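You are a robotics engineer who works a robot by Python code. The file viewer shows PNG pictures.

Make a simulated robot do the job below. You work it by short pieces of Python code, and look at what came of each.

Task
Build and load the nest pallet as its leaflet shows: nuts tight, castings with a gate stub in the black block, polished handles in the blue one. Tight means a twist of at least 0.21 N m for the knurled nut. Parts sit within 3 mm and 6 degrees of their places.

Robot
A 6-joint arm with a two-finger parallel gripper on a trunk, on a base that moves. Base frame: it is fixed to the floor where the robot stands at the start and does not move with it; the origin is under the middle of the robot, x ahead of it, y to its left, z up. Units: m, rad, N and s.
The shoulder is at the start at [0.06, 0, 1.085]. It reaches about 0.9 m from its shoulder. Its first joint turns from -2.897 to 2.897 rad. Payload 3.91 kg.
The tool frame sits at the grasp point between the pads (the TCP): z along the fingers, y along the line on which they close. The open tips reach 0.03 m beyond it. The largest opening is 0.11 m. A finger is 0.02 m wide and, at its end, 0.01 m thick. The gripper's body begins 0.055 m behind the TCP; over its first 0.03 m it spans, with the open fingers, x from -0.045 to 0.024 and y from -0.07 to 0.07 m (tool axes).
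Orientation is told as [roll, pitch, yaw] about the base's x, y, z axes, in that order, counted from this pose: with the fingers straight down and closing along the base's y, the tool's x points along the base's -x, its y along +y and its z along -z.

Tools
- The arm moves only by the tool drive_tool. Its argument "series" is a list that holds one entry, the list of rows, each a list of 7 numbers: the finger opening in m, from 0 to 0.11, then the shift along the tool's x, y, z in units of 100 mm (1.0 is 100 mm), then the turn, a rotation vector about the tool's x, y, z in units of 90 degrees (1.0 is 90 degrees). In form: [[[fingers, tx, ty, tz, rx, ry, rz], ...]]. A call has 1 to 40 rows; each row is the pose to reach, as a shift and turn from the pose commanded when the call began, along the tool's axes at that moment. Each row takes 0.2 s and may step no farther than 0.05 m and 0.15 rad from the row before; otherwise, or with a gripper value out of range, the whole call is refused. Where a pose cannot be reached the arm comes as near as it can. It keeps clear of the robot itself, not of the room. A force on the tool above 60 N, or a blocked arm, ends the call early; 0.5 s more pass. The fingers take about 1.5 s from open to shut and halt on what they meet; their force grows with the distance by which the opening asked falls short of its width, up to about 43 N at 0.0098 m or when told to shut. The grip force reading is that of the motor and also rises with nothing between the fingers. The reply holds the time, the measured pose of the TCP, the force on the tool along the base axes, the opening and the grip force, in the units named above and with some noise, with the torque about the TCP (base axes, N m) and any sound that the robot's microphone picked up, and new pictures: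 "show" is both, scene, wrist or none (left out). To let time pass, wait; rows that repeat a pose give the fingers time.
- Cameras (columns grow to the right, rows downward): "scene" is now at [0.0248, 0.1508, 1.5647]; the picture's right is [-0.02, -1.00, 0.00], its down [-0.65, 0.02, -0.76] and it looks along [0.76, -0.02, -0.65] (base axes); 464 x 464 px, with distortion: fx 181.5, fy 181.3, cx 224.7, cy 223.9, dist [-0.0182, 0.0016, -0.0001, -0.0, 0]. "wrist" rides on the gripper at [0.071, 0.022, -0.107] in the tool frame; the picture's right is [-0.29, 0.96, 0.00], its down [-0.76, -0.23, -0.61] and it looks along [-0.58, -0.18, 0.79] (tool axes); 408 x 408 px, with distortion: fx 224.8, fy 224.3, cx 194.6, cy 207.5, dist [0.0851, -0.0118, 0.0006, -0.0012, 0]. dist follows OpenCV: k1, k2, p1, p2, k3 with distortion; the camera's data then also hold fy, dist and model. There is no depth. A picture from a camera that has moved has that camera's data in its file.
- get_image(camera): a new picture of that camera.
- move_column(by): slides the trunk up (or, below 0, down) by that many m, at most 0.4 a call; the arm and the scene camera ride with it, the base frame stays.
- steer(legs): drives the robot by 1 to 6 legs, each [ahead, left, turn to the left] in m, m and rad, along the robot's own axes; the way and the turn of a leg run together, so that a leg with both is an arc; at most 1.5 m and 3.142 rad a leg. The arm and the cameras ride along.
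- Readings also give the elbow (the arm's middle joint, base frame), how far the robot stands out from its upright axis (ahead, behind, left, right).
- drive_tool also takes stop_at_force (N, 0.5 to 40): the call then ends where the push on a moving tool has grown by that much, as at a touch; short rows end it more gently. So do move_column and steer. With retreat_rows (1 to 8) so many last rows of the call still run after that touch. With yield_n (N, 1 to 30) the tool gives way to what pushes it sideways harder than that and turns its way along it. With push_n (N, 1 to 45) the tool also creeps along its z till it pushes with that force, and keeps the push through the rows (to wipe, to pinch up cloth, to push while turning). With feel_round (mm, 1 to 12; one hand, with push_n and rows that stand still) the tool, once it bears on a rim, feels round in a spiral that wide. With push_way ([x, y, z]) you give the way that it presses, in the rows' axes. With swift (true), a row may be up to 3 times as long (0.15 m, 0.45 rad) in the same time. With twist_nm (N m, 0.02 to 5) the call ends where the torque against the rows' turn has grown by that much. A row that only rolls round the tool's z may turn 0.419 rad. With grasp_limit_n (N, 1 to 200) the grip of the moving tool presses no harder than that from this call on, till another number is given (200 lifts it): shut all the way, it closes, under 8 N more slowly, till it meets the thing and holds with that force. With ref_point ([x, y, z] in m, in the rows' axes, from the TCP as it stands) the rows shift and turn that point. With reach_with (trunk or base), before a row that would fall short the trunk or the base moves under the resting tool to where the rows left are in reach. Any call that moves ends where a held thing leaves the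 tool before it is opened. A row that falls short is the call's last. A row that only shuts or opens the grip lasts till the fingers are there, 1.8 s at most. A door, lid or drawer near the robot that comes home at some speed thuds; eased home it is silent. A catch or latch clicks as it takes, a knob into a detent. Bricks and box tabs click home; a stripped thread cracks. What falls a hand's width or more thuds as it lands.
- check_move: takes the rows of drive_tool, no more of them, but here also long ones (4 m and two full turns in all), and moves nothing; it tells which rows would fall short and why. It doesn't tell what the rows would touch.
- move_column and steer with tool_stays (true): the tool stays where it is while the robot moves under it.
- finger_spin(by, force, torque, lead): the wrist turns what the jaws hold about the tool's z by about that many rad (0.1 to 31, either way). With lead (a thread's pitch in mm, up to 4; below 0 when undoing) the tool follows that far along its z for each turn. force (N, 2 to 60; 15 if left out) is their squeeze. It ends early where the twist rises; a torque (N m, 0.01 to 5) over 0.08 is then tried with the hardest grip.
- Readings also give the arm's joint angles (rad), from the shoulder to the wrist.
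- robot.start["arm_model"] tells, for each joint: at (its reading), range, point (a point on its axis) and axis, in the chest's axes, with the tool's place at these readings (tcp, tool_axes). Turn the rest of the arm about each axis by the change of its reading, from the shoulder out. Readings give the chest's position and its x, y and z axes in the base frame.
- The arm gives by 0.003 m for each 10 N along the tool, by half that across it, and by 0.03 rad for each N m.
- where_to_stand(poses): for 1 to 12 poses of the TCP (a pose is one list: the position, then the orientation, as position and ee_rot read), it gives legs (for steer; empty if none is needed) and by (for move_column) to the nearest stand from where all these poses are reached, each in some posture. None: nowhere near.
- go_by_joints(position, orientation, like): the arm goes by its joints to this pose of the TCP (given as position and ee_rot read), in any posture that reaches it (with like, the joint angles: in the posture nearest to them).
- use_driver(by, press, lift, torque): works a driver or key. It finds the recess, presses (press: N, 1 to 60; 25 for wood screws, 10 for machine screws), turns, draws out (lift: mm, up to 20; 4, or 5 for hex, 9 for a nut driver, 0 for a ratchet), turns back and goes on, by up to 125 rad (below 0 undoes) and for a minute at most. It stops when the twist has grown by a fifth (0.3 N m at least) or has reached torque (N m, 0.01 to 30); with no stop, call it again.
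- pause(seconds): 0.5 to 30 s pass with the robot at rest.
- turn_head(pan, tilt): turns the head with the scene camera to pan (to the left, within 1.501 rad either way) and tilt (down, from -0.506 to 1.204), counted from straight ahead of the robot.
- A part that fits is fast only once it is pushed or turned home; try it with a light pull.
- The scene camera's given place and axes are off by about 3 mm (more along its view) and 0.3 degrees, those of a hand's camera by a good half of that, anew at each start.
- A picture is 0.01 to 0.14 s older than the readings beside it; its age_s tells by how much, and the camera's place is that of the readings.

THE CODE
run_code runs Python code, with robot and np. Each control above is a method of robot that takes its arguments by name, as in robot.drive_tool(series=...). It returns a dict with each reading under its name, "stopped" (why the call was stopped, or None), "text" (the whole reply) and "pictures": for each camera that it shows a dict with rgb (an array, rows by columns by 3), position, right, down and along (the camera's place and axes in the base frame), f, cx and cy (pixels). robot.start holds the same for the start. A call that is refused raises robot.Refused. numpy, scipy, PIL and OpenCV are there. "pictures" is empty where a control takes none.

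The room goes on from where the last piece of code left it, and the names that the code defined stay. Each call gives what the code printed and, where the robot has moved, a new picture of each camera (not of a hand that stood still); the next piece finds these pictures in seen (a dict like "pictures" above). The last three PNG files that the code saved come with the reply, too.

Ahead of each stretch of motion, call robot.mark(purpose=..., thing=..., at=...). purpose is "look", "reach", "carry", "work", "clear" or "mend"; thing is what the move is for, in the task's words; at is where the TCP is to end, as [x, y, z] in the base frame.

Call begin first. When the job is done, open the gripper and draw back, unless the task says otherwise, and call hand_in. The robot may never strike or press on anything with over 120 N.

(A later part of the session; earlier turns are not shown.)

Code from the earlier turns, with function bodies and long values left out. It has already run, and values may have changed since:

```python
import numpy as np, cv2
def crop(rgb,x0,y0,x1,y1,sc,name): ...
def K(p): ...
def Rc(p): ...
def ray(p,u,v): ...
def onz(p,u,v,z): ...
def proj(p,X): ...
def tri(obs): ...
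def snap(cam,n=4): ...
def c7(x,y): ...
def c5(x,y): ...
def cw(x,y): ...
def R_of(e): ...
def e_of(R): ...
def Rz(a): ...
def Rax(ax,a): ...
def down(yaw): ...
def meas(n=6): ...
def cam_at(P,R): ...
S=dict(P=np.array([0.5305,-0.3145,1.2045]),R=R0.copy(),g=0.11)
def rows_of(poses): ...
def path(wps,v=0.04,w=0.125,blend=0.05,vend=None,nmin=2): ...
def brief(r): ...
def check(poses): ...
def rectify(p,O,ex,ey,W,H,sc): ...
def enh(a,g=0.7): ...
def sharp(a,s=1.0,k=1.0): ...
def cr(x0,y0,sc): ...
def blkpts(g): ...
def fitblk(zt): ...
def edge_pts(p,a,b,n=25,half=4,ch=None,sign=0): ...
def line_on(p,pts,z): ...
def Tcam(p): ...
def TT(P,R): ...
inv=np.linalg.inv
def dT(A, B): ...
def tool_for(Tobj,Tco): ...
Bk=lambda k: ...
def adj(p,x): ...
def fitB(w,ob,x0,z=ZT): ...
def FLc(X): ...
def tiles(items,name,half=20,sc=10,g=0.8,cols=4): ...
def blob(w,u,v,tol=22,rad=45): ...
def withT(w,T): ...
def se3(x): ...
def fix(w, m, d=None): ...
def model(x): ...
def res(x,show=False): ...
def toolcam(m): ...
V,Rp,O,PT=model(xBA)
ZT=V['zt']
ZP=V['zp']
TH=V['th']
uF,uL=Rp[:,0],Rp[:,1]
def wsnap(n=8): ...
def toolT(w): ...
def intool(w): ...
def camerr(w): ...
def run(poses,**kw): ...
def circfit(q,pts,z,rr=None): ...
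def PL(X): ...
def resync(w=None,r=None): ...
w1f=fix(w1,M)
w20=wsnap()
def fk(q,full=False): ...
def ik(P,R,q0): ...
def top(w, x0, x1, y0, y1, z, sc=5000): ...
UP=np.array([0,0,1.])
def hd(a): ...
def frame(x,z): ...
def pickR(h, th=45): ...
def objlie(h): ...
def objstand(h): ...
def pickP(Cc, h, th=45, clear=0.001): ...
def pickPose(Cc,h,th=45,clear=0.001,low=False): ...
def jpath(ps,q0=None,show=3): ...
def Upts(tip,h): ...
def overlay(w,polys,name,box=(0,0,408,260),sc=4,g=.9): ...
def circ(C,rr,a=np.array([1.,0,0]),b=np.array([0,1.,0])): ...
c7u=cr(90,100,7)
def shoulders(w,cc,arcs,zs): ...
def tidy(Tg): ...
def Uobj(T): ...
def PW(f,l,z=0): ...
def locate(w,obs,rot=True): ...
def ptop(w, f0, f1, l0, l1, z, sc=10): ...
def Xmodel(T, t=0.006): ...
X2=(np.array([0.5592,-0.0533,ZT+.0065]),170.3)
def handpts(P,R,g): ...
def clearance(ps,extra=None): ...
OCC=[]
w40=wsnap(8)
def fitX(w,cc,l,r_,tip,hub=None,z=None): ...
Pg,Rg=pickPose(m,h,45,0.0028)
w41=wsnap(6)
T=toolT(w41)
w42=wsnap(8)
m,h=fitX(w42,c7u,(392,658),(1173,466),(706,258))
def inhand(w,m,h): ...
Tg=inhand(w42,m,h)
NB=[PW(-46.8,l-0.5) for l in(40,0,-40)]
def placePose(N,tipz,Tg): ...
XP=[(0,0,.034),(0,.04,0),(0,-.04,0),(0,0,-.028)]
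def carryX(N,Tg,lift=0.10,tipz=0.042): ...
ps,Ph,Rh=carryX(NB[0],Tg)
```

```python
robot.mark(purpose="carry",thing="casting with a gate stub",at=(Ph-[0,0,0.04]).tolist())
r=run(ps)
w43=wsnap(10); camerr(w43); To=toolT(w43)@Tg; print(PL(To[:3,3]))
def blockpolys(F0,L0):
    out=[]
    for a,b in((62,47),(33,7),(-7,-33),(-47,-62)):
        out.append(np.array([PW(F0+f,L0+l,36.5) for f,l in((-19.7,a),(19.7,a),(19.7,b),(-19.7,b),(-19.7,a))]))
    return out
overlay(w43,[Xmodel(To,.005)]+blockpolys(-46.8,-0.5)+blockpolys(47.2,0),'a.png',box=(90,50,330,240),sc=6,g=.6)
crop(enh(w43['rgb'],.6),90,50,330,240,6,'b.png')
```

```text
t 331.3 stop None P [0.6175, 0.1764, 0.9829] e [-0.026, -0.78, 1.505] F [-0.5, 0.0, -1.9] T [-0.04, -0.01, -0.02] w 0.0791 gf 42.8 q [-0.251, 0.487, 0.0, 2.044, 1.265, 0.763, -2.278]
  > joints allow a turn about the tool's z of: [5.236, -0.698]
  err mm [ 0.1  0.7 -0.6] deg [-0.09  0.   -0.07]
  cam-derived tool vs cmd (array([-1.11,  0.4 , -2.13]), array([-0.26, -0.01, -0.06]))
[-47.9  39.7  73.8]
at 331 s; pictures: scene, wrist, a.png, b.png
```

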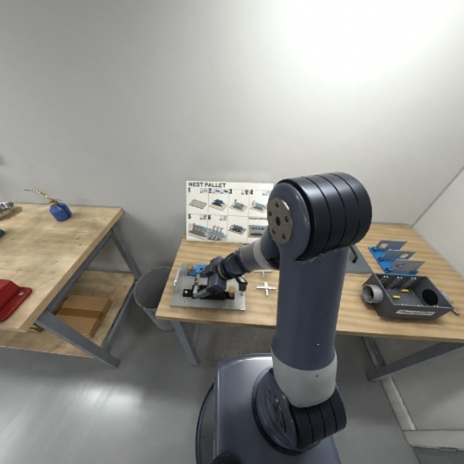

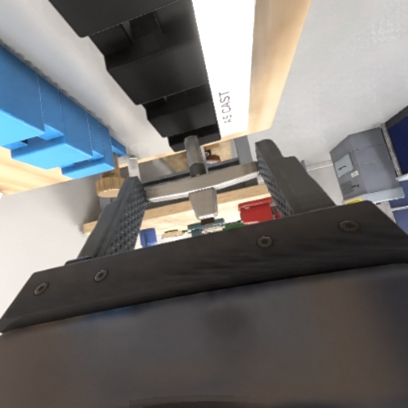

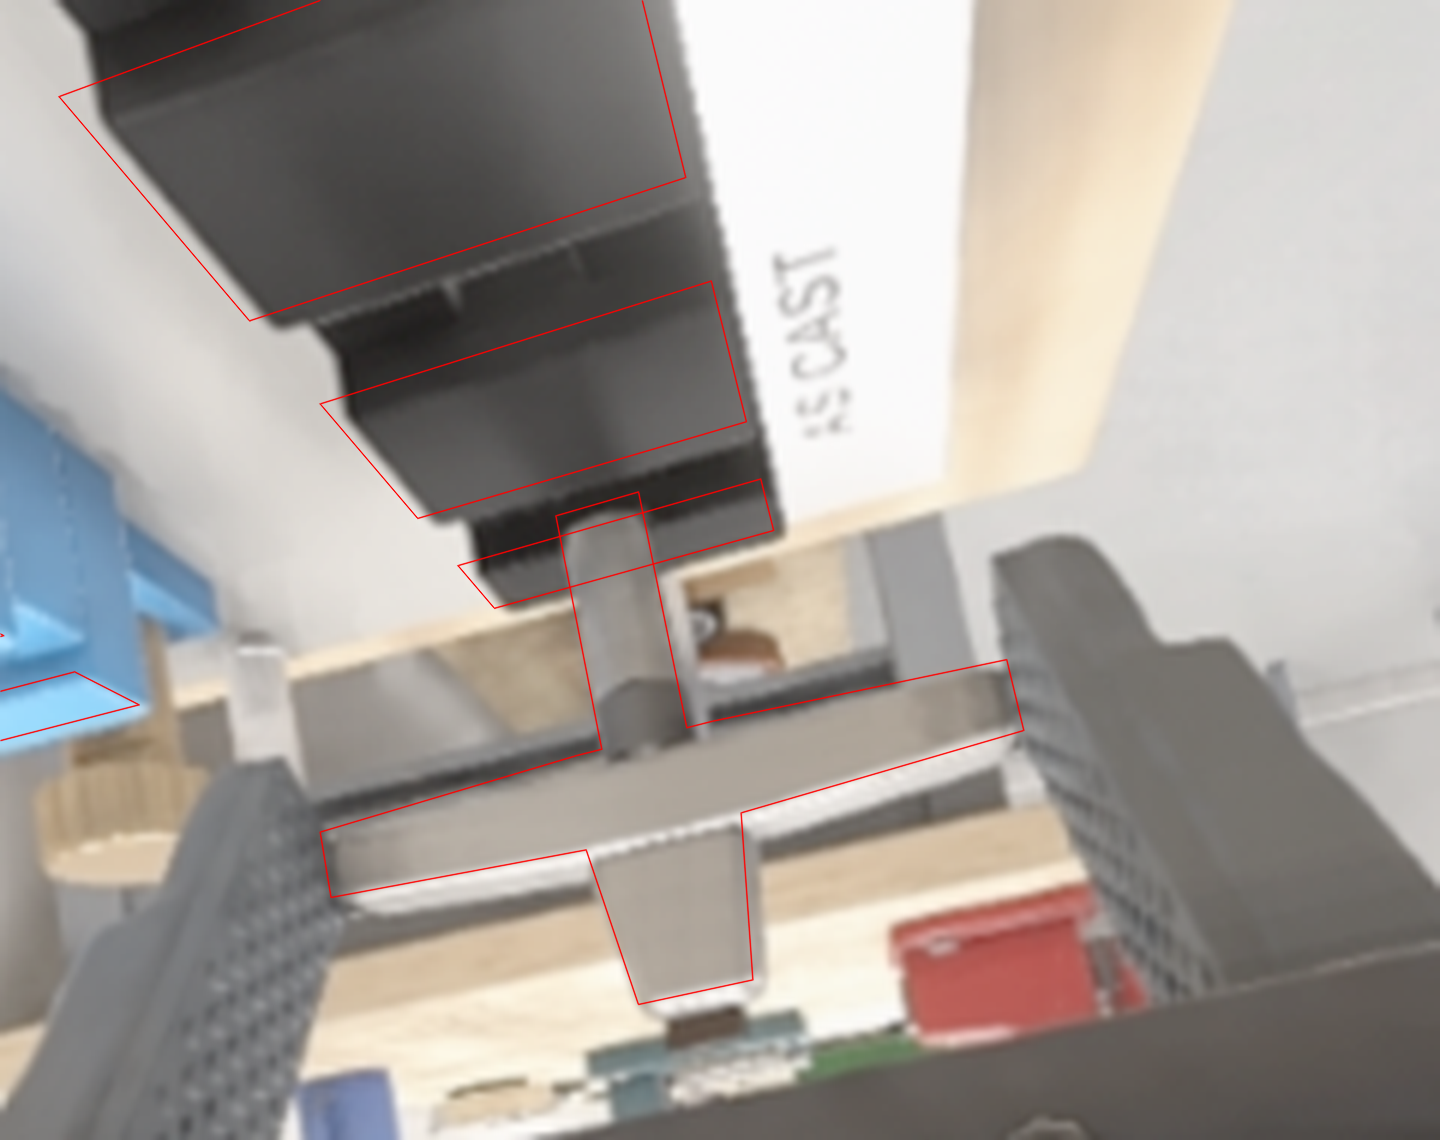

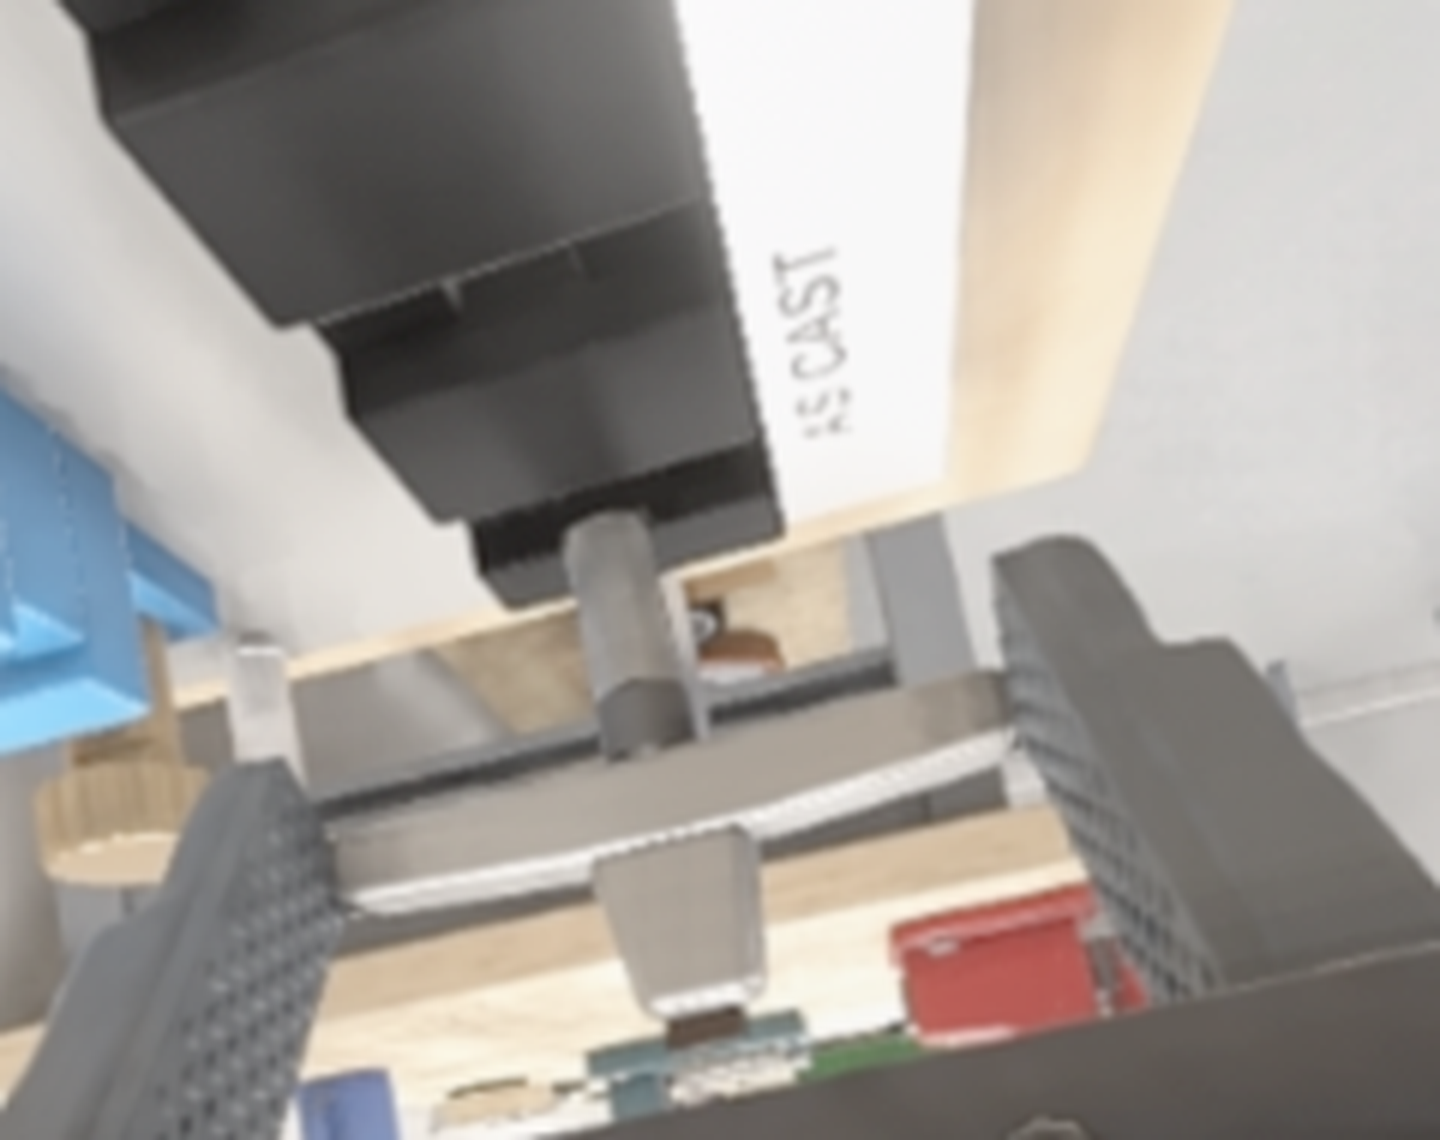

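```python
c6=cr(90,50,6); Fr,Ff=-46.8+19.6,-46.8-19.6; Hh=36.2
obs=[(PW(Fr,-33.5,Hh),c6(110,122)),(PW(Fr,-7.5,Hh),c6(278,328)),(PW(Ff,-7.5,Hh),c6(702,197)),(PW(Fr,6.5,Hh),c6(353,420)),(PW(Fr,32.5,Hh),c6(438,522)),(PW(Ff,32.5,Hh),c6(757,437)),(PW(Fr,46.5,Hh),c6(478,572)),(PW(Fr,61.5,Hh),c6(512,610)),(PW(Ff,61.5,Hh),c6(783,535)),(PW(27.6,62,Hh),c6(150,708)),(PW(-98.3,139.7),c6(948,480))]
w43l=locate(w43,obs); To=toolT(w43l)@Tg
def report(To,N):
    print('  centre',PL(To[:3,3]),'tip',PL((To@[0,0,.034,1])[:3]),'nest',PL(N),'yaw err',round(np.degrees(np.arctan2(To[1,0],To[0,0]))+180-TH,2),'stem lean F,L deg',np.degrees(Rp.T@To[:3,2])[:2].round(2))
report(To,NB[0])
print(proj(w43l,[(To@[0,0,.034,1])[:3],(To@[0,0,.026,1])[:3]]),c6(607,515))
```

```text
locate: shift mm [ 1.5 -3.6  0.1] deg [-0.01 -0.01  0.13] res px [-0.4  0.   0.6  1.1  0.5  0.  -1.1 -1.  -0.1  0.4  0.2 -1.  -0.5 -0.3 -0.5  0.3 -0.   0.2  1.3 -0.2  0.2  0.3]
  centre [-46.8  36.2  73.8] tip [-46.7  36.1  39.8] nest [-46.8  39.5   0. ] yaw err 0.08 stem lean F,L deg [ 0.04 -0.26]
[[190.6247 136.5394]
 [192.7385 147.055 ]] (190.75, 135.41666666666669)
at 331 s; pictures: none, as the robot has not moved
```

```python
P=S['P']+0.0024*uL; R=S['R']
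ps=[(P-[0,0,d],R,0) for d in(0.0005,.004,.009,.014,.019,.024,.029,.033,.036,.039,.042)]
r=run(ps,stop_at_force=5)
w44=wsnap(10); camerr(w44); To=toolT(w44)@Tg; report(To,NB[0])
crop(enh(w44['rgb'],.6),90,70,330,260,6,'b.png')
```

```text
t 332.4 stop stopped in row 3: the force on the tool changed by as much as was asked; the commanded pose now lies on the row's line, as far along as the tool got P [0.6175, 0.1803, 0.9803] e [-0.023, -0.778, 1.505] F [0.0, 0.5, -1.4] T [-0.05, 0.01, 0.01] w 0.0791 gf 42.2 q [-0.262, 0.494, 0.0, 2.042, 1.272, 0.756, -2.278]
  > joints allow a turn about the tool's z of: [5.236, -0.698]
  > stopped in row 3: the force on the tool changed by as much as was asked; the commanded pose now lies on the row's line, as far along as the tool got
  err mm [-0.1  2.2  0. ] deg [-0.2   0.13  0.05]
  cam-derived tool vs cmd (array([-1.04,  1.32, -0.23]), array([-0.26, -0.04, -0.03]))
  centre [-47.9  43.1  72.5] tip [-47.9  42.9  38.5] nest [-46.8  39.5   0. ] yaw err -0.03 stem lean F,L deg [ 0.07 -0.25]
at 332 s; pictures: scene, wrist, b.png
```

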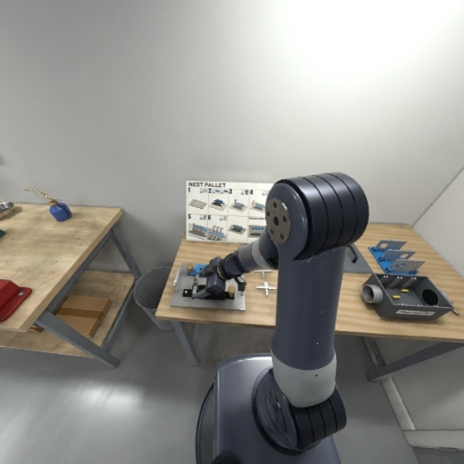

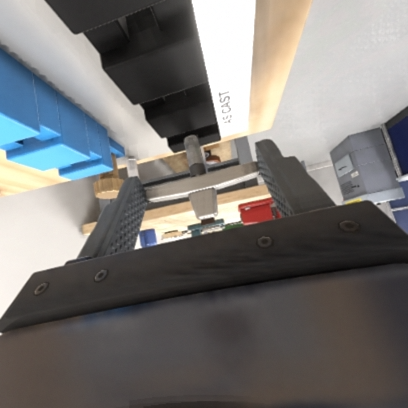

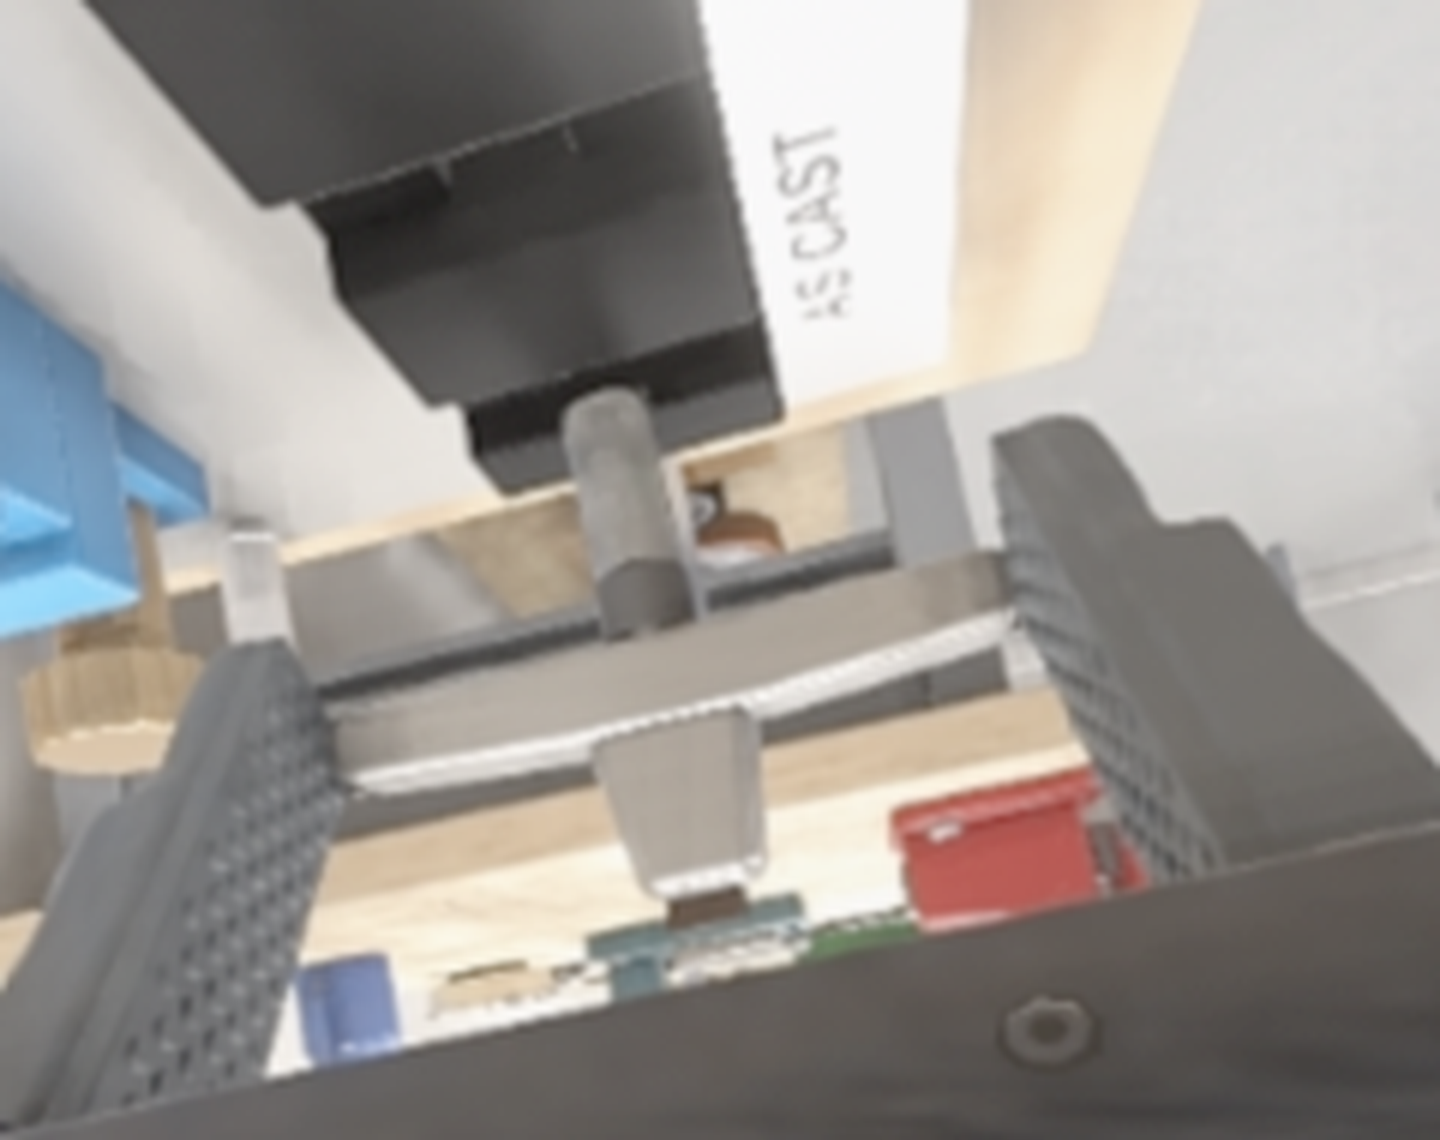

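```python
c6b=cr(90,70,6)
for nm,a in dict(tipnear=(608,390),tipL=(563,425),tipR=(650,398),farwallR=(478,455),farwallF=(770,378),nearwallR=(432,407),nearwallF=(757,317),endR=(508,497),endF=(783,418),seg0R=(268,208),seg0F=(708,72)).items(): print(nm,PL(onz(w44,*c6b(*a),ZP+.0365)))
crop(enh(np.clip(w44['rgb'],0,110),.7),155,110,235,165,16,'a.png')
```

```text
tipnear [-48.2  44.2  36.5]
tipL [-41.   49.7  36.5]
tipR [-52.4  49.1  36.5]
farwallR [-29.1  51.4  36.5]
farwallF [-67.1  52.9  36.5]
nearwallR [-28.5  36.4  36.5]
nearwallF [-67.3  37.4  36.5]
endR [-28.5  66.1  36.5]
endF [-67.5  65.2  36.5]
seg0R [-28.7  -4.2  36.5]
seg0F [-68.   -3.4  36.5]
at 332 s; pictures: a.png
```

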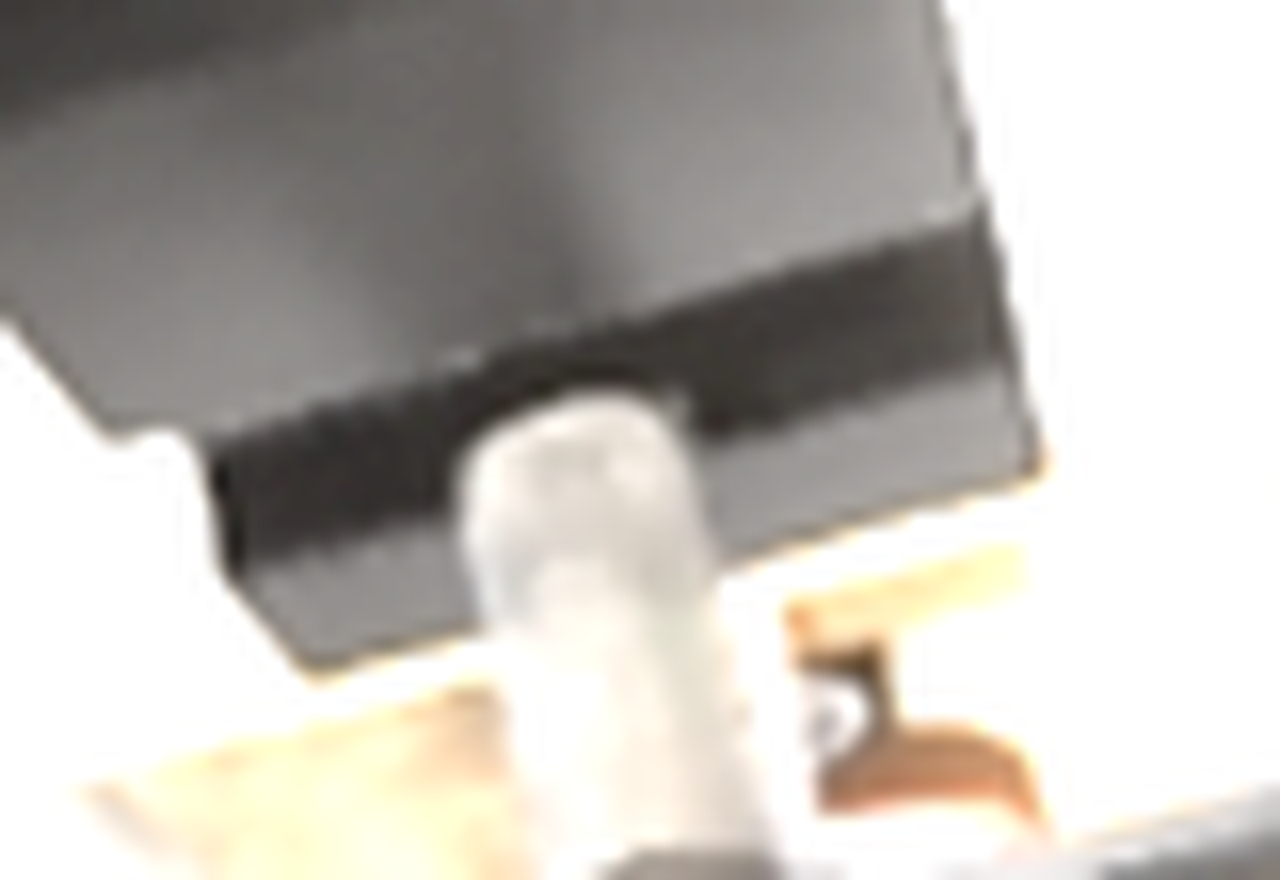

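```python
robot.mark(purpose="mend",thing="casting with a gate stub",at=(S['P']-[0,0,0.036]).tolist())
P=S['P']-0.0031*uL-0.0003*uF+[0,0,0.001]; R=S['R']
ps=[(S['P']+[0,0,.001],R,0)]+[(P-[0,0,d],R,0) for d in(0,.002,.006,.011,.016,.021,.026,.030,.033,.036,.039,.042)]
r=run(ps,stop_at_force=5)
w45=wsnap(10); camerr(w45); To=toolT(w45)@Tg; report(To,NB[0])
crop(enh(w45['rgb'],.6),90,70,330,260,6,'b.png')
```

```text
t 335.6 stop stopped in row 13: the force on the tool changed by as much as was asked; the commanded pose now lies on the row's line, as far along as the tool got P [0.6153, 0.177, 0.9452] e [-0.025, -0.779, 1.503] F [0.1, -0.9, -0.8] T [-0.04, 0.02, 0.02] w 0.0791 gf 42.7 q [-0.25, 0.599, 0.0, 2.058, 1.396, 0.735, -2.456]
  > joints allow a turn about the tool's z of: [5.411, -0.524]
  > stopped in row 13: the force on the tool changed by as much as was asked; the commanded pose now lies on the row's line, as far along as the tool got
  err mm [-1.7  1.9  0. ] deg [-0.15  0.05 -0.14]
  cam-derived tool vs cmd (array([-1.36,  1.12,  0.21]), array([-0.08,  0.04, -0.11]))
  centre [-48.5  39.8  37.9] tip [-48.5  39.7   3.9] nest [-46.8  39.5   0. ] yaw err -0.11 stem lean F,L deg [-0.04 -0.08]
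at 336 s; pictures: scene, wrist, b.png
```

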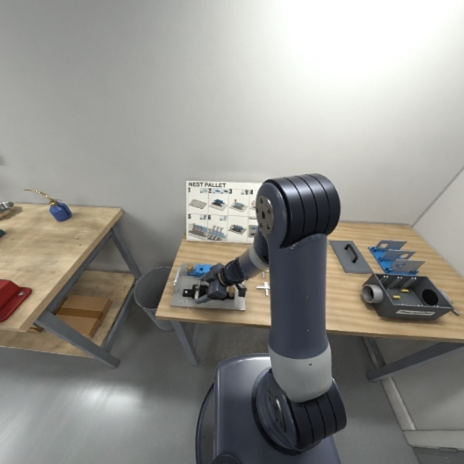

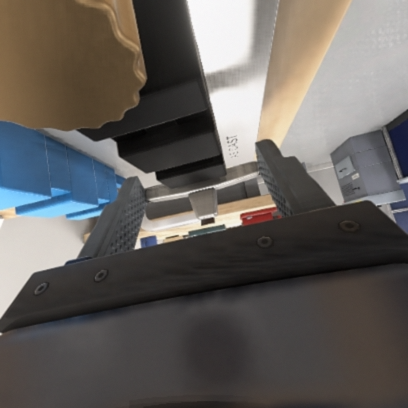

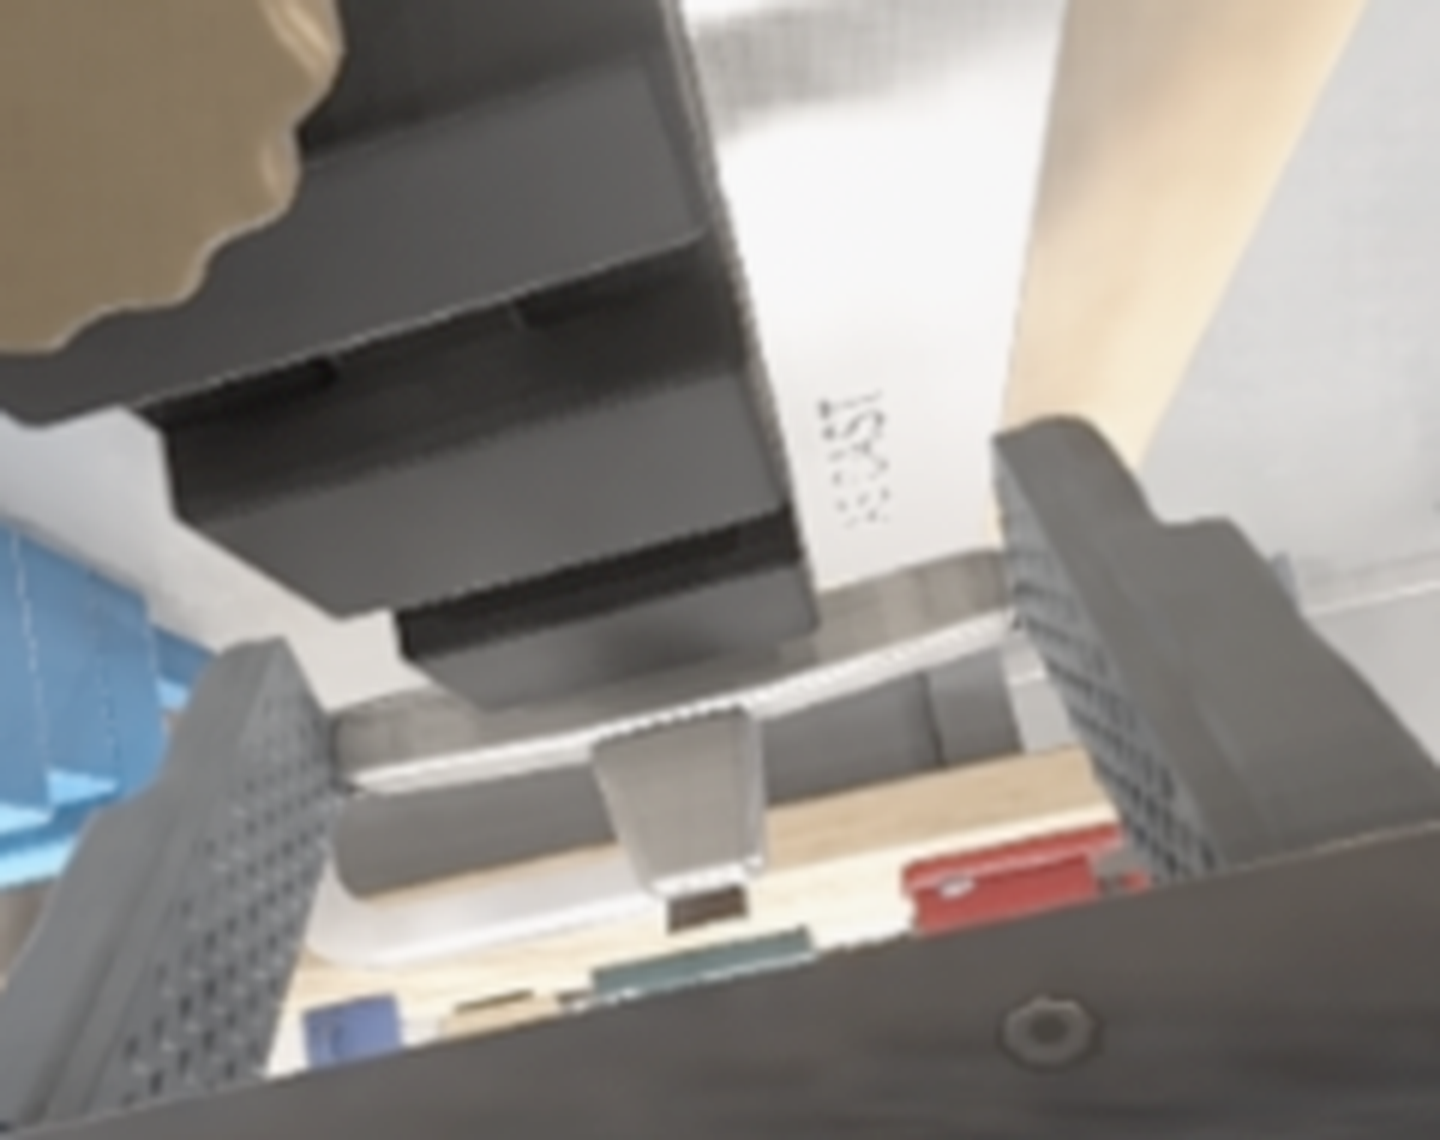

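```python
robot.mark(purpose="clear",thing="casting with a gate stub",at=(S['P']+[0,0,0.06]).tolist())
r=run([(S['P'],S['R'],0.090)])
w46=wsnap(8); crop(enh(w46['rgb'],.6),90,70,330,260,6,'b.png')
a=onz(w45,*c6b(182,520),ZP+.0365)
for d in(.005,.006,.007): print(d,proj(w45,a-[0,0,d]),c6b(160,425))
XS={}
for k,l,r_,t in(('c1',(340,364),(620,293),(487,192)),('c2',(707,259),(1020,204),(910,73)),('c3',(280,641),(513,569),(386,505)),('c4',(620,576),(889,514),(774,432))):
    print(k,end=''); XS[k]=fitX(w1f,cw,l,r_,t)
print('c5',end=''); XS['c5']=fitX(w20,cr(10,120,10),(465,922),(868,240),(180,345))
S['P']=S['P']+[-0.0012,0.0012,0]; OCC.append((-46.8,39.5,9,7,65)); OCC.append((-46.8,39.5,40,7,43))
def reachX(m,h,th=45,up=0.06):
    Pg,Rg=pickPose(m,h,th,0.002)
    ps=path([(S['P']+[0,0,up],S['R'],0.092),(Pg+[0,0.01,0.11],Rg,0.096),(Pg+[0,0,0.035],Rg,0.096)],blend=[0.03,0.035],v=0.045,w=0.135)
    print(len(ps),clearance(ps)); jpath(ps,show=5); return ps,Pg,Rg
ps,Pg,Rg=reachX(*XS['c3'])
```

```text
t 336.2 stop None P [0.6159, 0.1756, 0.9449] e [-0.025, -0.778, 1.512] F [0.3, 0.4, 0.3] T [0.0, 0.0, 0.05] w 0.09 gf 0.1 q [-0.251, 0.602, 0.0, 2.051, 1.384, 0.738, -2.45]
  > mean force: [-0.03, 0.33, -0.26]
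  > joints allow a turn about the tool's z of: [5.411, -0.524]
  err mm [-1.1  0.5 -0.3] deg [-0.21  0.05  0.37]
0.005 [[118.101  145.1932]] (116.25, 140.41666666666669)
0.006 [[117.7369 142.9939]] (116.25, 140.41666666666669)
0.007 [[117.3726 140.7984]] (116.25, 140.41666666666669)
c1  cross [ 0.5473 -0.1585  0.8851] heading 174.17 bar 0.0817 tip along/side 0.0332 -0.0002
c2  cross [ 0.5585 -0.0541  0.8851] heading 169.39 bar 0.0823 tip along/side 0.034 -0.0004
c3  cross [ 0.6236 -0.1872  0.8851] heading 179.92 bar 0.08 tip along/side 0.034 0.0
c4  cross [ 0.6412 -0.0717  0.8851] heading 175.01 bar 0.0817 tip along/side 0.0344 -0.0003
c5  cross [ 0.7234 -0.0696  0.8851] heading 179.26 bar 0.0789 tip along/side 0.0335 0.0001
20 [5, 34, 47, 43, 41, 34, 14, 17, 28, 48, 47, 53, 63, 78, 96, 102, 107, 79, 51, 36]
0 [0.616 0.176 0.963] [-0.25  0.54  2.06  1.33  0.75 -2.38] True wrist [0.6  0.03 1.11]
5 [0.622 0.083 1.009] [-0.11  0.35  1.95  0.6   0.91 -1.37] True wrist [ 0.63 -0.01  1.19]
10 [ 0.629 -0.029  1.013] [ 0.05  0.45  1.74  0.16  1.26 -0.75] True wrist [ 0.69 -0.06  1.21]
15 [ 0.635 -0.141  1.017] [ 0.21  0.68  1.47 -0.12  1.64 -0.34] True wrist [ 0.76 -0.14  1.18]
19 [ 0.638 -0.187  0.943] [ 0.29  0.91  1.37 -0.2   1.62 -0.22] True wrist [ 0.78 -0.19  1.09]
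at 336 s; pictures: scene, wrist, b.png
```

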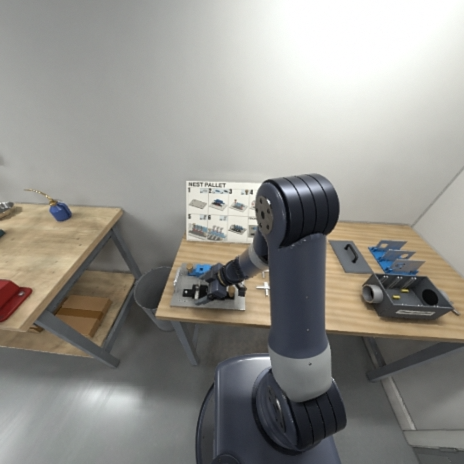

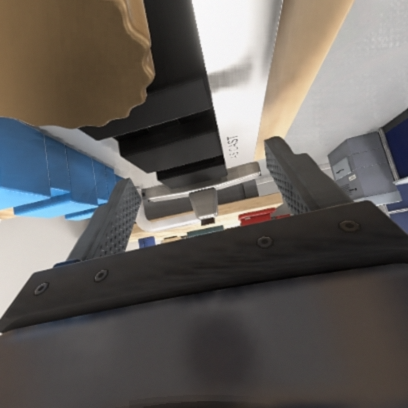

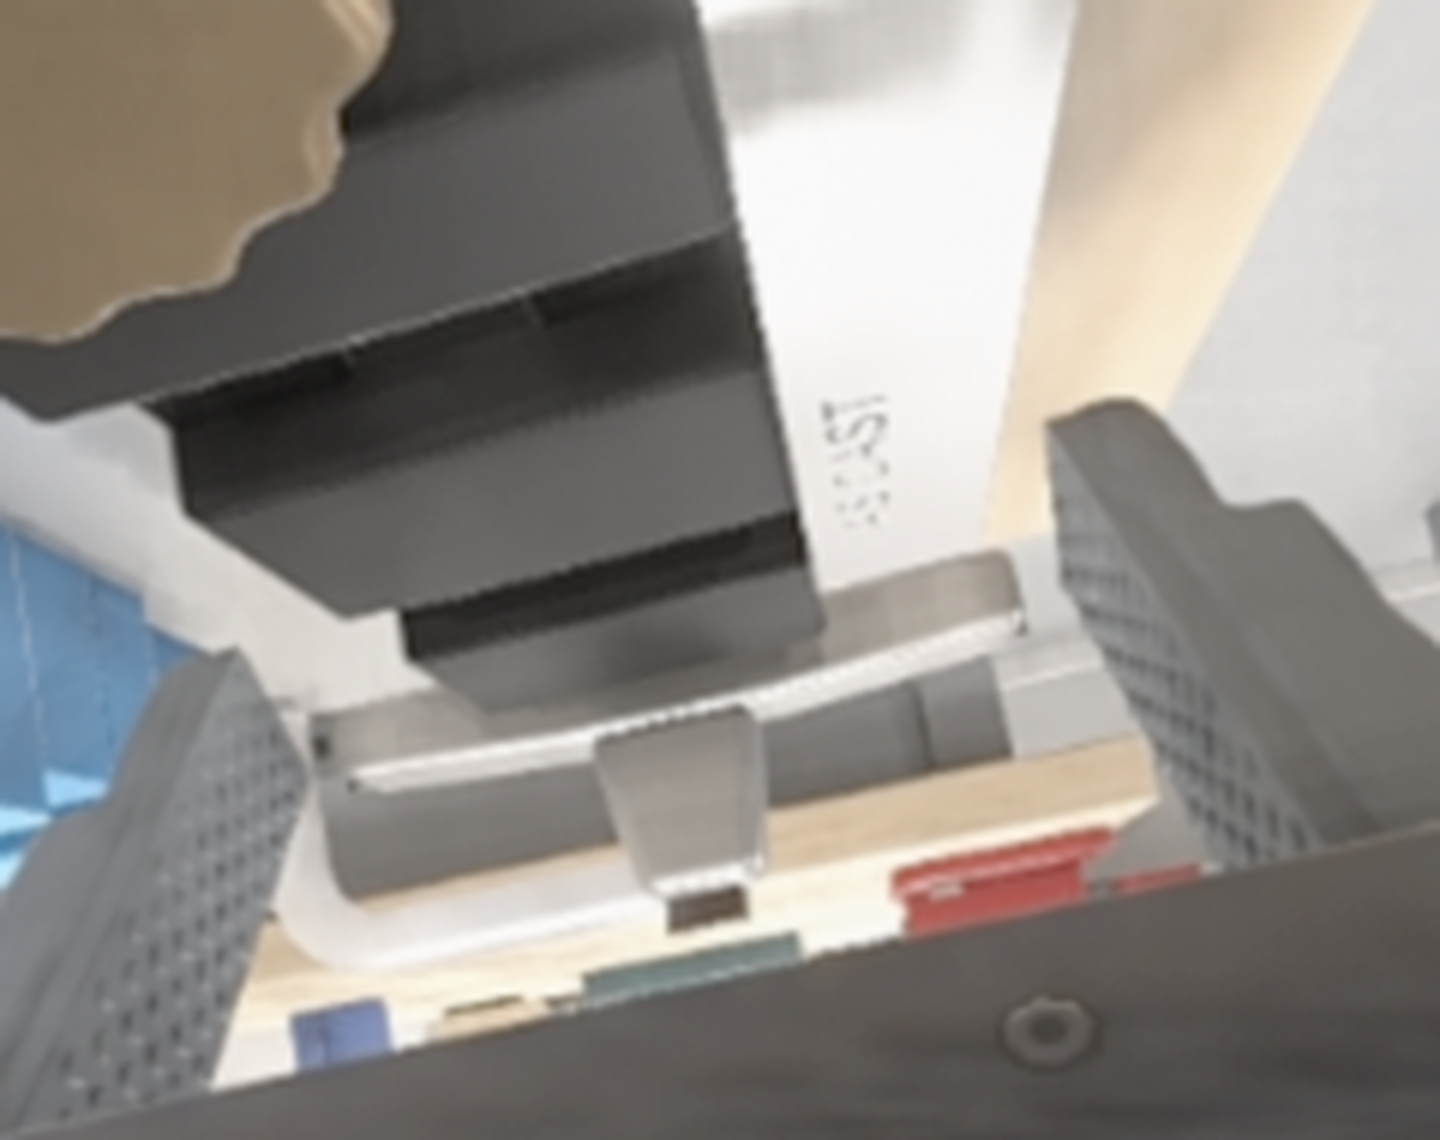

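```python
ps,Pg,Rg=reachX(*XS['c3'],up=0.07)
robot.mark(purpose="reach",thing="second casting",at=Pg.tolist())
r=run(ps)
w47=wsnap(8); camerr(w47)
overlay(w47,[Xmodel(TT(XS['c3'][0],objlie(XS['c3'][1])),.004)],'a.png',box=(90,100,310,250),sc=7)
p5=snap('scene',4); crop(p5['rgb'],160,245,270,325,10,'b.png')
```

```text
20 [5, 34, 53, 52, 49, 42, 21, 22, 30, 51, 51, 56, 65, 79, 96, 103, 107, 80, 51, 36]
0 [0.616 0.176 0.963] [-0.25  0.54  2.06  1.33  0.75 -2.37] True wrist [0.6  0.03 1.11]
5 [0.621 0.087 1.016] [-0.11  0.33  1.95  0.61  0.92 -1.38] True wrist [ 0.62 -0.01  1.2 ]
10 [ 0.628 -0.026  1.017] [ 0.04  0.44  1.74  0.16  1.26 -0.76] True wrist [ 0.69 -0.06  1.21]
15 [ 0.635 -0.14   1.018] [ 0.21  0.67  1.47 -0.12  1.64 -0.35] True wrist [ 0.76 -0.14  1.18]
19 [ 0.638 -0.187  0.943] [ 0.29  0.91  1.37 -0.2   1.62 -0.22] True wrist [ 0.78 -0.19  1.09]
t 340.8 stop None P [0.6387, -0.187, 0.942] e [-0.003, 0.787, 0.001] F [-0.7, 0.4, 0.6] T [-0.01, -0.03, -0.03] w 0.0961 gf 0.0 q [0.288, 0.915, 0.0, 1.37, -0.202, 1.621, -0.216]
  > joints allow a turn about the tool's z of: [3.142, -2.793]
  err mm [ 1.   0.2 -0.9] deg [-0.12  0.09  0.26]
  cam-derived tool vs cmd (array([ 2.24, -1.26,  0.5 ]), array([-0.07,  0.04,  0.14]))
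at 341 s; pictures: scene, wrist, a.png, b.png
```

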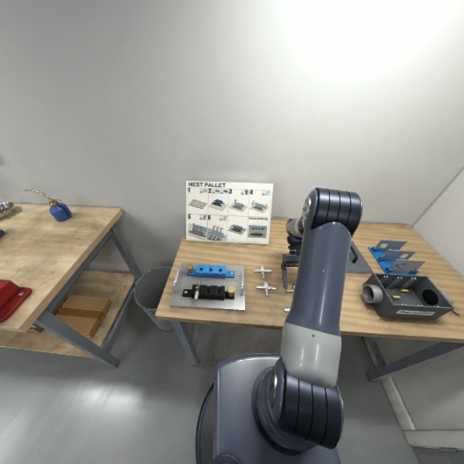

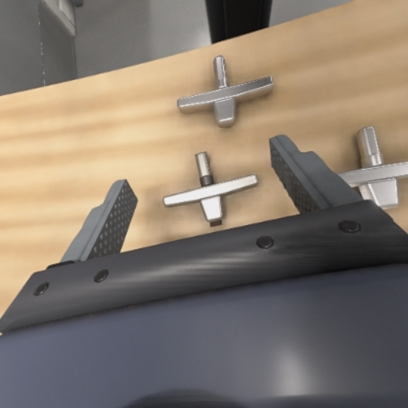

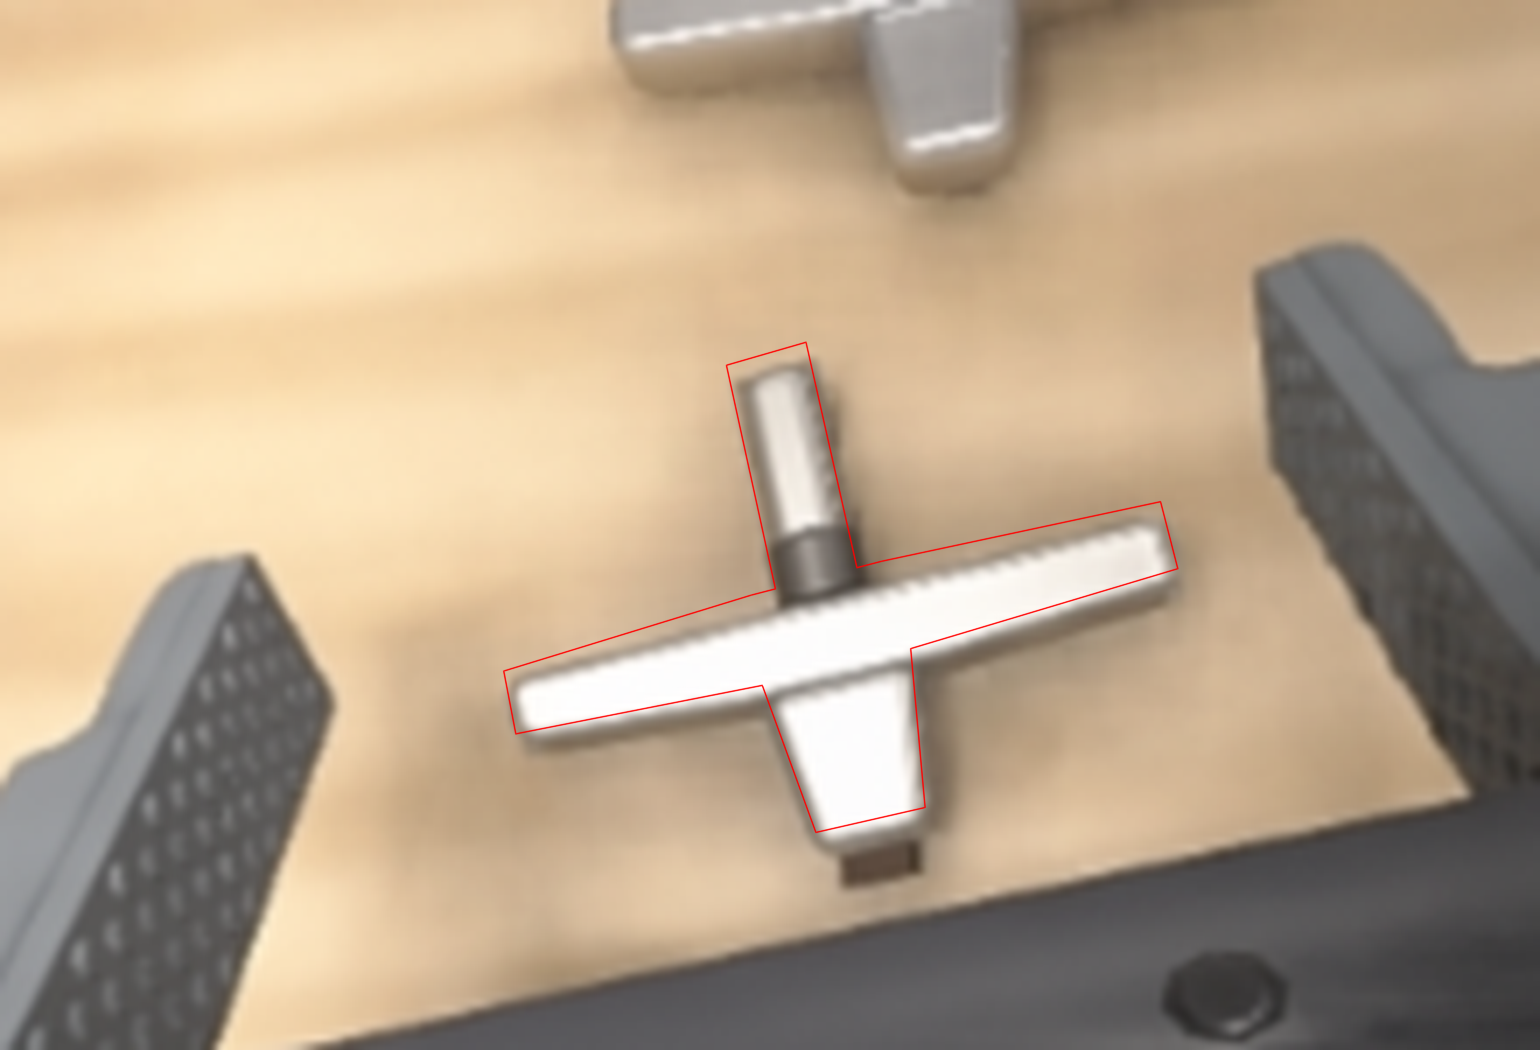

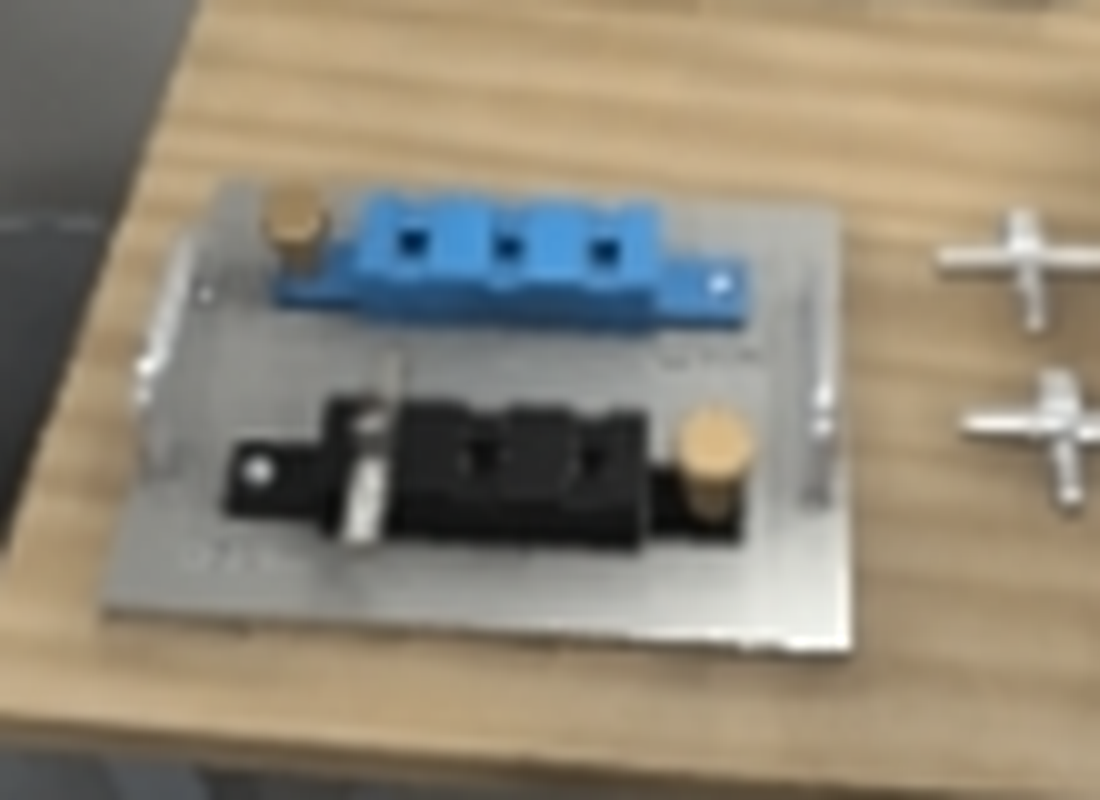

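```python
S['P']=S['P']+[0.0012,-0.0003,-0.0002]; S['R']=Rz(0.18)@S['R']
def grabX(w,l,r_,t,th=45,clear=0.002):
    m,h=fitX(w,c7u,l,r_,t)
    dm=(toolT(w)[:3,3]-S['P'])*0.5; m=m-dm*[1,1,0]
    Pg,Rg=pickPose(m,h,th,clear)
    r=run(path([(Pg+[0,0,0.014],Rg,0.092),(Pg,Rg,0.090)],v=0.02,blend=0.01))
    wa=wsnap(6); camerr(wa); T=toolT(wa); print('corner z',(T@[-.01,.045,.03,1])[2],(T@[-.01,-.045,.03,1])[2])
    r=run([(S['P'],S['R'],0.0)])
    wb=wsnap(8); camerr(wb); crop(wb['rgb'],90,100,310,250,7,'a.png'); return wa,wb
w48,w49=grabX(w47,(514,709),(1167,550),(777,368))
```

```text
cross [ 0.6249 -0.1873  0.8851] heading 179.44 bar 0.079 tip along/side 0.034 -0.0006
t 341.9 stop None P [0.6372, -0.186, 0.9081] e [-0.003, 0.788, -0.009] F [-0.8, 0.6, 0.0] T [0.02, 0.01, 0.01] w 0.0904 gf 0.0 q [0.288, 0.984, 0.0, 1.367, -0.197, 1.559, -0.197]
  > joints allow a turn about the tool's z of: [3.142, -2.793]
  err mm [-1.4  0.9  0.2] deg [-0.12  0.15  0.17]
  cam-derived tool vs cmd (array([-1.11, -0.44,  0.32]), array([-0.03,  0.34,  0.15]))
corner z 0.8800152782471505 0.8800675557265684
t 343.2 stop None P [0.6374, -0.1864, 0.9079] e [-0.001, 0.79, -0.009] F [0.8, 0.0, 1.0] T [0.0, 0.0, 0.02] w 0.0792 gf 43.4 q [0.288, 0.986, 0.0, 1.365, -0.197, 1.56, -0.197]
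  > mean force: [0.01, 0.32, 0.31]
  > joints allow a turn about the tool's z of: [3.142, -2.793]
  err mm [-1.2  0.5 -0. ] deg [-0.04  0.26  0.09]
  cam-derived tool vs cmd (array([-0.74, -0.85,  0.13]), array([0.02, 0.4 , 0.15]))
at 343 s; pictures: scene, wrist, a.png
```

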